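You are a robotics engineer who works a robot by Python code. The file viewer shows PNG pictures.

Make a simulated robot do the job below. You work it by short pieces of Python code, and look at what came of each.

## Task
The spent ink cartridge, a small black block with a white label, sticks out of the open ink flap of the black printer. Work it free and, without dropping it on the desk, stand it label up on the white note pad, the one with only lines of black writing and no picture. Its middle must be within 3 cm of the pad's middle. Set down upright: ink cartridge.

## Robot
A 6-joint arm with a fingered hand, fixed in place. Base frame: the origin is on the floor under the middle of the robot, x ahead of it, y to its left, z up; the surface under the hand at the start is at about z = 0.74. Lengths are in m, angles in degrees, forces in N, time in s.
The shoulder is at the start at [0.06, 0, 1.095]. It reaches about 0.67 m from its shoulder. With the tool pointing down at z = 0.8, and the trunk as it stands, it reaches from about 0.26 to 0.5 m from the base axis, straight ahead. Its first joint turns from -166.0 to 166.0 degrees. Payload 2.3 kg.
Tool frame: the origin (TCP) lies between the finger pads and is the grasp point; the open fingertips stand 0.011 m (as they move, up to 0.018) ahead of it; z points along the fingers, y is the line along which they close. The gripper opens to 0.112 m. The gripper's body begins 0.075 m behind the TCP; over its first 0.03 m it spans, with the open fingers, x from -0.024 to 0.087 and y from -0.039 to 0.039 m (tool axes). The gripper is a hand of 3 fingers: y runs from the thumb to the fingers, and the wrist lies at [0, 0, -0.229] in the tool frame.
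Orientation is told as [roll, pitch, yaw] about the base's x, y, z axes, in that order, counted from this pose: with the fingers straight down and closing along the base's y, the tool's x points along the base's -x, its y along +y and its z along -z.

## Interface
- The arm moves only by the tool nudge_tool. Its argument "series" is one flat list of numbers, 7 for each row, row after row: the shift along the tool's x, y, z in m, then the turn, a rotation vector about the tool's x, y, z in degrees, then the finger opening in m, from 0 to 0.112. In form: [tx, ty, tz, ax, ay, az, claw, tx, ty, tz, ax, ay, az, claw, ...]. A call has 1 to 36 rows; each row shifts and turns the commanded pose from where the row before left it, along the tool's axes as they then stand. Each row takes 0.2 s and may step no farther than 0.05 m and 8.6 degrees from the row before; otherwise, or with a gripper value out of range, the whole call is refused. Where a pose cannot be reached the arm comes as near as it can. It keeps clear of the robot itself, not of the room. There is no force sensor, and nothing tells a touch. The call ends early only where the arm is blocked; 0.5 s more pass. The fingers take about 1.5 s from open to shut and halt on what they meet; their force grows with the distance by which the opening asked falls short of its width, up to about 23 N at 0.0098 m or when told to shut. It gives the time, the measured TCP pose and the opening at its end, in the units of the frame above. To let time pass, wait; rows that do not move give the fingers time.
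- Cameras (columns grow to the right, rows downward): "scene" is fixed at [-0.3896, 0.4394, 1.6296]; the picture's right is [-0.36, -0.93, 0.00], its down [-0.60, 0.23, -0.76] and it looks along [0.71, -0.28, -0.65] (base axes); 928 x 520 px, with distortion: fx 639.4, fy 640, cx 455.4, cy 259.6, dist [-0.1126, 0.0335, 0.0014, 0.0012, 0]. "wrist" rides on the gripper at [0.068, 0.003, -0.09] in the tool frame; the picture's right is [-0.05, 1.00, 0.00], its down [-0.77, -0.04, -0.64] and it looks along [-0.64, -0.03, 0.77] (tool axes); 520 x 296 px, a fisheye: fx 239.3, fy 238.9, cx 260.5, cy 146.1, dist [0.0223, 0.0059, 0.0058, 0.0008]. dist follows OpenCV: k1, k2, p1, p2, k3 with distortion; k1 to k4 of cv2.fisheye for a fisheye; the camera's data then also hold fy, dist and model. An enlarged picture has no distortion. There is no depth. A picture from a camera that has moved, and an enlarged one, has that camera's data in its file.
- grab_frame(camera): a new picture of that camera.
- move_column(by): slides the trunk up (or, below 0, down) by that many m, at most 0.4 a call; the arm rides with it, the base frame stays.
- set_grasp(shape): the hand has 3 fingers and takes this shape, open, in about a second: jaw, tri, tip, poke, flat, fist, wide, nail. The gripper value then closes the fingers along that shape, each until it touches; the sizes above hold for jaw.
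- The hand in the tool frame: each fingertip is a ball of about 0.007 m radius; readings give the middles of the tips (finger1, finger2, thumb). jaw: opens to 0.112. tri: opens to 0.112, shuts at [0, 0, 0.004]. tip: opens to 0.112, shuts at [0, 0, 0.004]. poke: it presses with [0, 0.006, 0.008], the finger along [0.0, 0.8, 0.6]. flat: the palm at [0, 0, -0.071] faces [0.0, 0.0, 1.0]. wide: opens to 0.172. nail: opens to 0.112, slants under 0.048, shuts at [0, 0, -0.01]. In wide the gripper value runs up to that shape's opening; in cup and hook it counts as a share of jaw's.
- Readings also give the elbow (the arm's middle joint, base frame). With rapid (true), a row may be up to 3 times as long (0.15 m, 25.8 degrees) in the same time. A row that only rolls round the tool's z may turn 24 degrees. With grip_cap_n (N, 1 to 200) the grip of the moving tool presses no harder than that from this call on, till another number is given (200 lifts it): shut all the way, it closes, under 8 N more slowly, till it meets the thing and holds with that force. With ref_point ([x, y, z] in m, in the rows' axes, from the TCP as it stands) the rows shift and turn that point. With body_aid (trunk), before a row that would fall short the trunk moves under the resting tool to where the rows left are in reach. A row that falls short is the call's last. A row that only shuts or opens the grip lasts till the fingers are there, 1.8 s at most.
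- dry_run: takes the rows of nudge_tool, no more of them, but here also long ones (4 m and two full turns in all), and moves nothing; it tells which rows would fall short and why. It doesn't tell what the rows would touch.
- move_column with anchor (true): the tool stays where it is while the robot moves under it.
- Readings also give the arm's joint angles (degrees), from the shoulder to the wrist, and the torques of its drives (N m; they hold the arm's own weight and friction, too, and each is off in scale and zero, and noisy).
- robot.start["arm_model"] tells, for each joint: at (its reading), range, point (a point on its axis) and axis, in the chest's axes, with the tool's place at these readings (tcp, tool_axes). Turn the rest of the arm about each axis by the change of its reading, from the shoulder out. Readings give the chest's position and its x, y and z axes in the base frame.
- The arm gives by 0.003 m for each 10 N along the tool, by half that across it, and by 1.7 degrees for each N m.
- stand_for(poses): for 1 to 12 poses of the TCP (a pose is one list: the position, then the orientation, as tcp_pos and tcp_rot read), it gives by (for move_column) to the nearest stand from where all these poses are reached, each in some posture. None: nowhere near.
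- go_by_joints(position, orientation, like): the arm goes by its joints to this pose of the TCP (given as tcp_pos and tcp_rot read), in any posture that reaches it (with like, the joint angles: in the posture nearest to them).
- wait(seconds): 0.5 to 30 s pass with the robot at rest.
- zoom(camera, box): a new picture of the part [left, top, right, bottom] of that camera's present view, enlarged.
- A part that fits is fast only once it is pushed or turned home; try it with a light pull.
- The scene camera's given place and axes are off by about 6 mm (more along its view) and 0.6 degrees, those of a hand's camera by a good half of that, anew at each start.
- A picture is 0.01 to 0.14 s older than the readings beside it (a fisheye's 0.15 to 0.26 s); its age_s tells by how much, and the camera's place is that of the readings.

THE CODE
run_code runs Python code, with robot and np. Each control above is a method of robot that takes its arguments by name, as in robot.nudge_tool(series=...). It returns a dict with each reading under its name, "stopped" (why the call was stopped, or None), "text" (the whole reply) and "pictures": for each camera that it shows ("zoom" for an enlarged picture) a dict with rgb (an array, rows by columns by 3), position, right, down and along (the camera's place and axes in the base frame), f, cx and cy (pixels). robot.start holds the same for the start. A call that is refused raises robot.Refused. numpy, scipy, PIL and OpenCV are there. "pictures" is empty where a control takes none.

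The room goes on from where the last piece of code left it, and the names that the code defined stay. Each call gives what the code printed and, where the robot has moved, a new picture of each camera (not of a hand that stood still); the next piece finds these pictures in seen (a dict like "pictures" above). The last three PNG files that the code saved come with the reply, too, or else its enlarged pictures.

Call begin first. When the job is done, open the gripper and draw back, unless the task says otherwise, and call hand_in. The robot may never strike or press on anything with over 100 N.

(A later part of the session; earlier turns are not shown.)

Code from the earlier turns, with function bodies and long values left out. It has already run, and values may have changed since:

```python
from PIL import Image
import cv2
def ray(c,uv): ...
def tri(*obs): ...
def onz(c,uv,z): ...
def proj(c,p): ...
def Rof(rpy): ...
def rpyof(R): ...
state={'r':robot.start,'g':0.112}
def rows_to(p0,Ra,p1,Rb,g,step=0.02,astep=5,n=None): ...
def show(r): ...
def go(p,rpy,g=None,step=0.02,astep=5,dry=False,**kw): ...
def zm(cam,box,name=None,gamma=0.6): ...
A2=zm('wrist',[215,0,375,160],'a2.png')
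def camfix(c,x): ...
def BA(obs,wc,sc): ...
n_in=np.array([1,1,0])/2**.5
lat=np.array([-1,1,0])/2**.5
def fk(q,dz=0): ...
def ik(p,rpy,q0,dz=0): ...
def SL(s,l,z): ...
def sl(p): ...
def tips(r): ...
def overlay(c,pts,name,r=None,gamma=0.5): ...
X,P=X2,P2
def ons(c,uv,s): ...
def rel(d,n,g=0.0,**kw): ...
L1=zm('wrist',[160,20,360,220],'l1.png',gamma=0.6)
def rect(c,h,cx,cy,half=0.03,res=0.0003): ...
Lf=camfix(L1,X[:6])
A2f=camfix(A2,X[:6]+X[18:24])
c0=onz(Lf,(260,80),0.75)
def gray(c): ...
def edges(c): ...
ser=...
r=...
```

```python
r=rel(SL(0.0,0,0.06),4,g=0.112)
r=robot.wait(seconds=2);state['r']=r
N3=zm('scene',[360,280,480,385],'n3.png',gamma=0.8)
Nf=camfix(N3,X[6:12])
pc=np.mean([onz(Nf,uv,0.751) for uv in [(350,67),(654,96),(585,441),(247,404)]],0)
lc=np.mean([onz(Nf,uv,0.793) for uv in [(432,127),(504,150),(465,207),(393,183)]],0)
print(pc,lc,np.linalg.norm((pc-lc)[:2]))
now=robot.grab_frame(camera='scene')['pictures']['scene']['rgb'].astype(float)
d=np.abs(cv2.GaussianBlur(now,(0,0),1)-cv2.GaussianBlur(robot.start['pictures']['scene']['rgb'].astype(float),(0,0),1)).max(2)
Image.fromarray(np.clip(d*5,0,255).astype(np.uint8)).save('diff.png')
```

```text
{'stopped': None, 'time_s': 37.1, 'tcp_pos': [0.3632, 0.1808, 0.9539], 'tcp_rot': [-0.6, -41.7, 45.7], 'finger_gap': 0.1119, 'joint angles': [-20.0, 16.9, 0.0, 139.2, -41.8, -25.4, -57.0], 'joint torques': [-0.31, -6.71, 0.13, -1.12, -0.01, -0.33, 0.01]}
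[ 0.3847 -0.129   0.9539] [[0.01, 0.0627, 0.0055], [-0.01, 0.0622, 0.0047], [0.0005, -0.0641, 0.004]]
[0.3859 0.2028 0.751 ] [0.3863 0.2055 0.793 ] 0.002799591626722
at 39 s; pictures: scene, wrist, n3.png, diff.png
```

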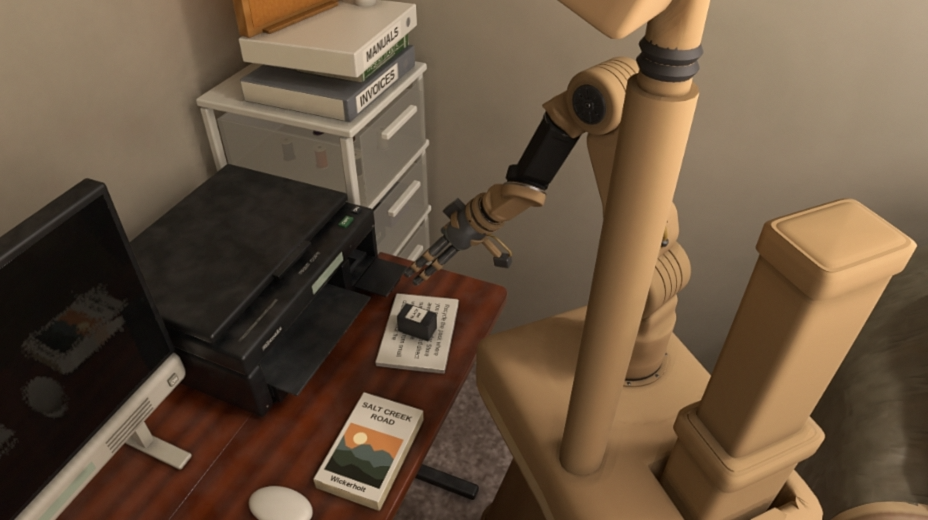

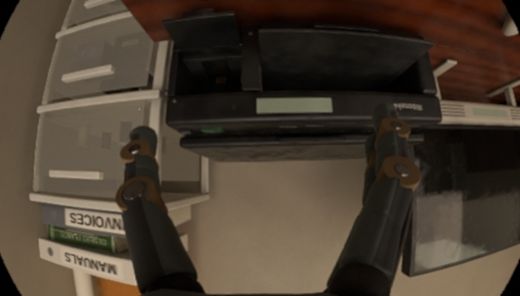

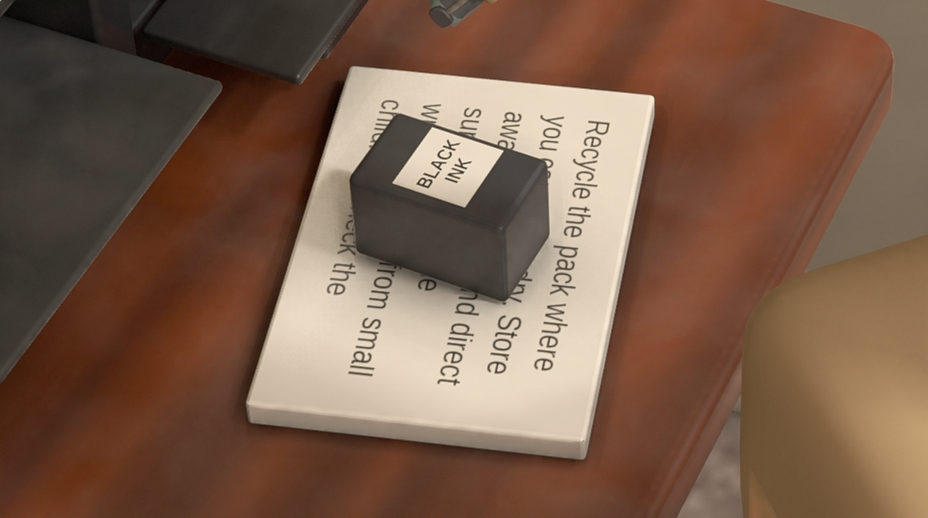

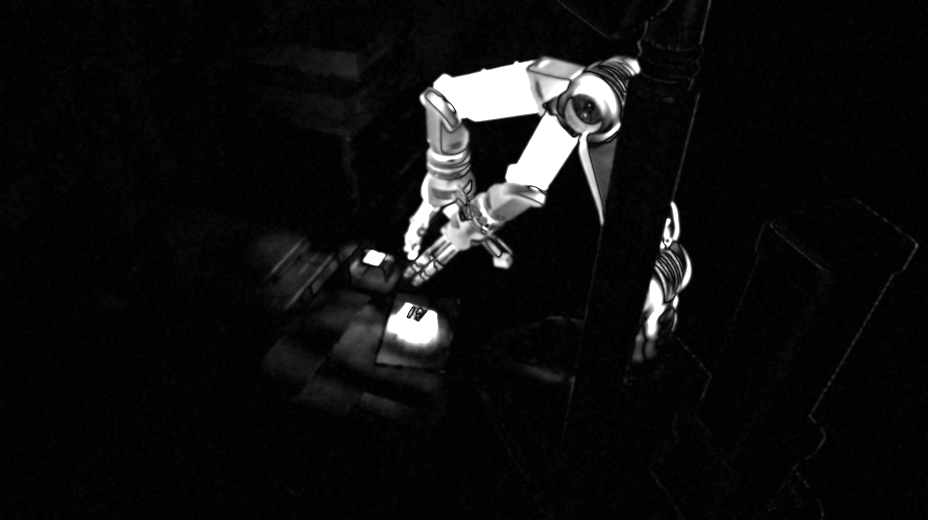

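Request:
hand_in()

```text
Handed in.
```

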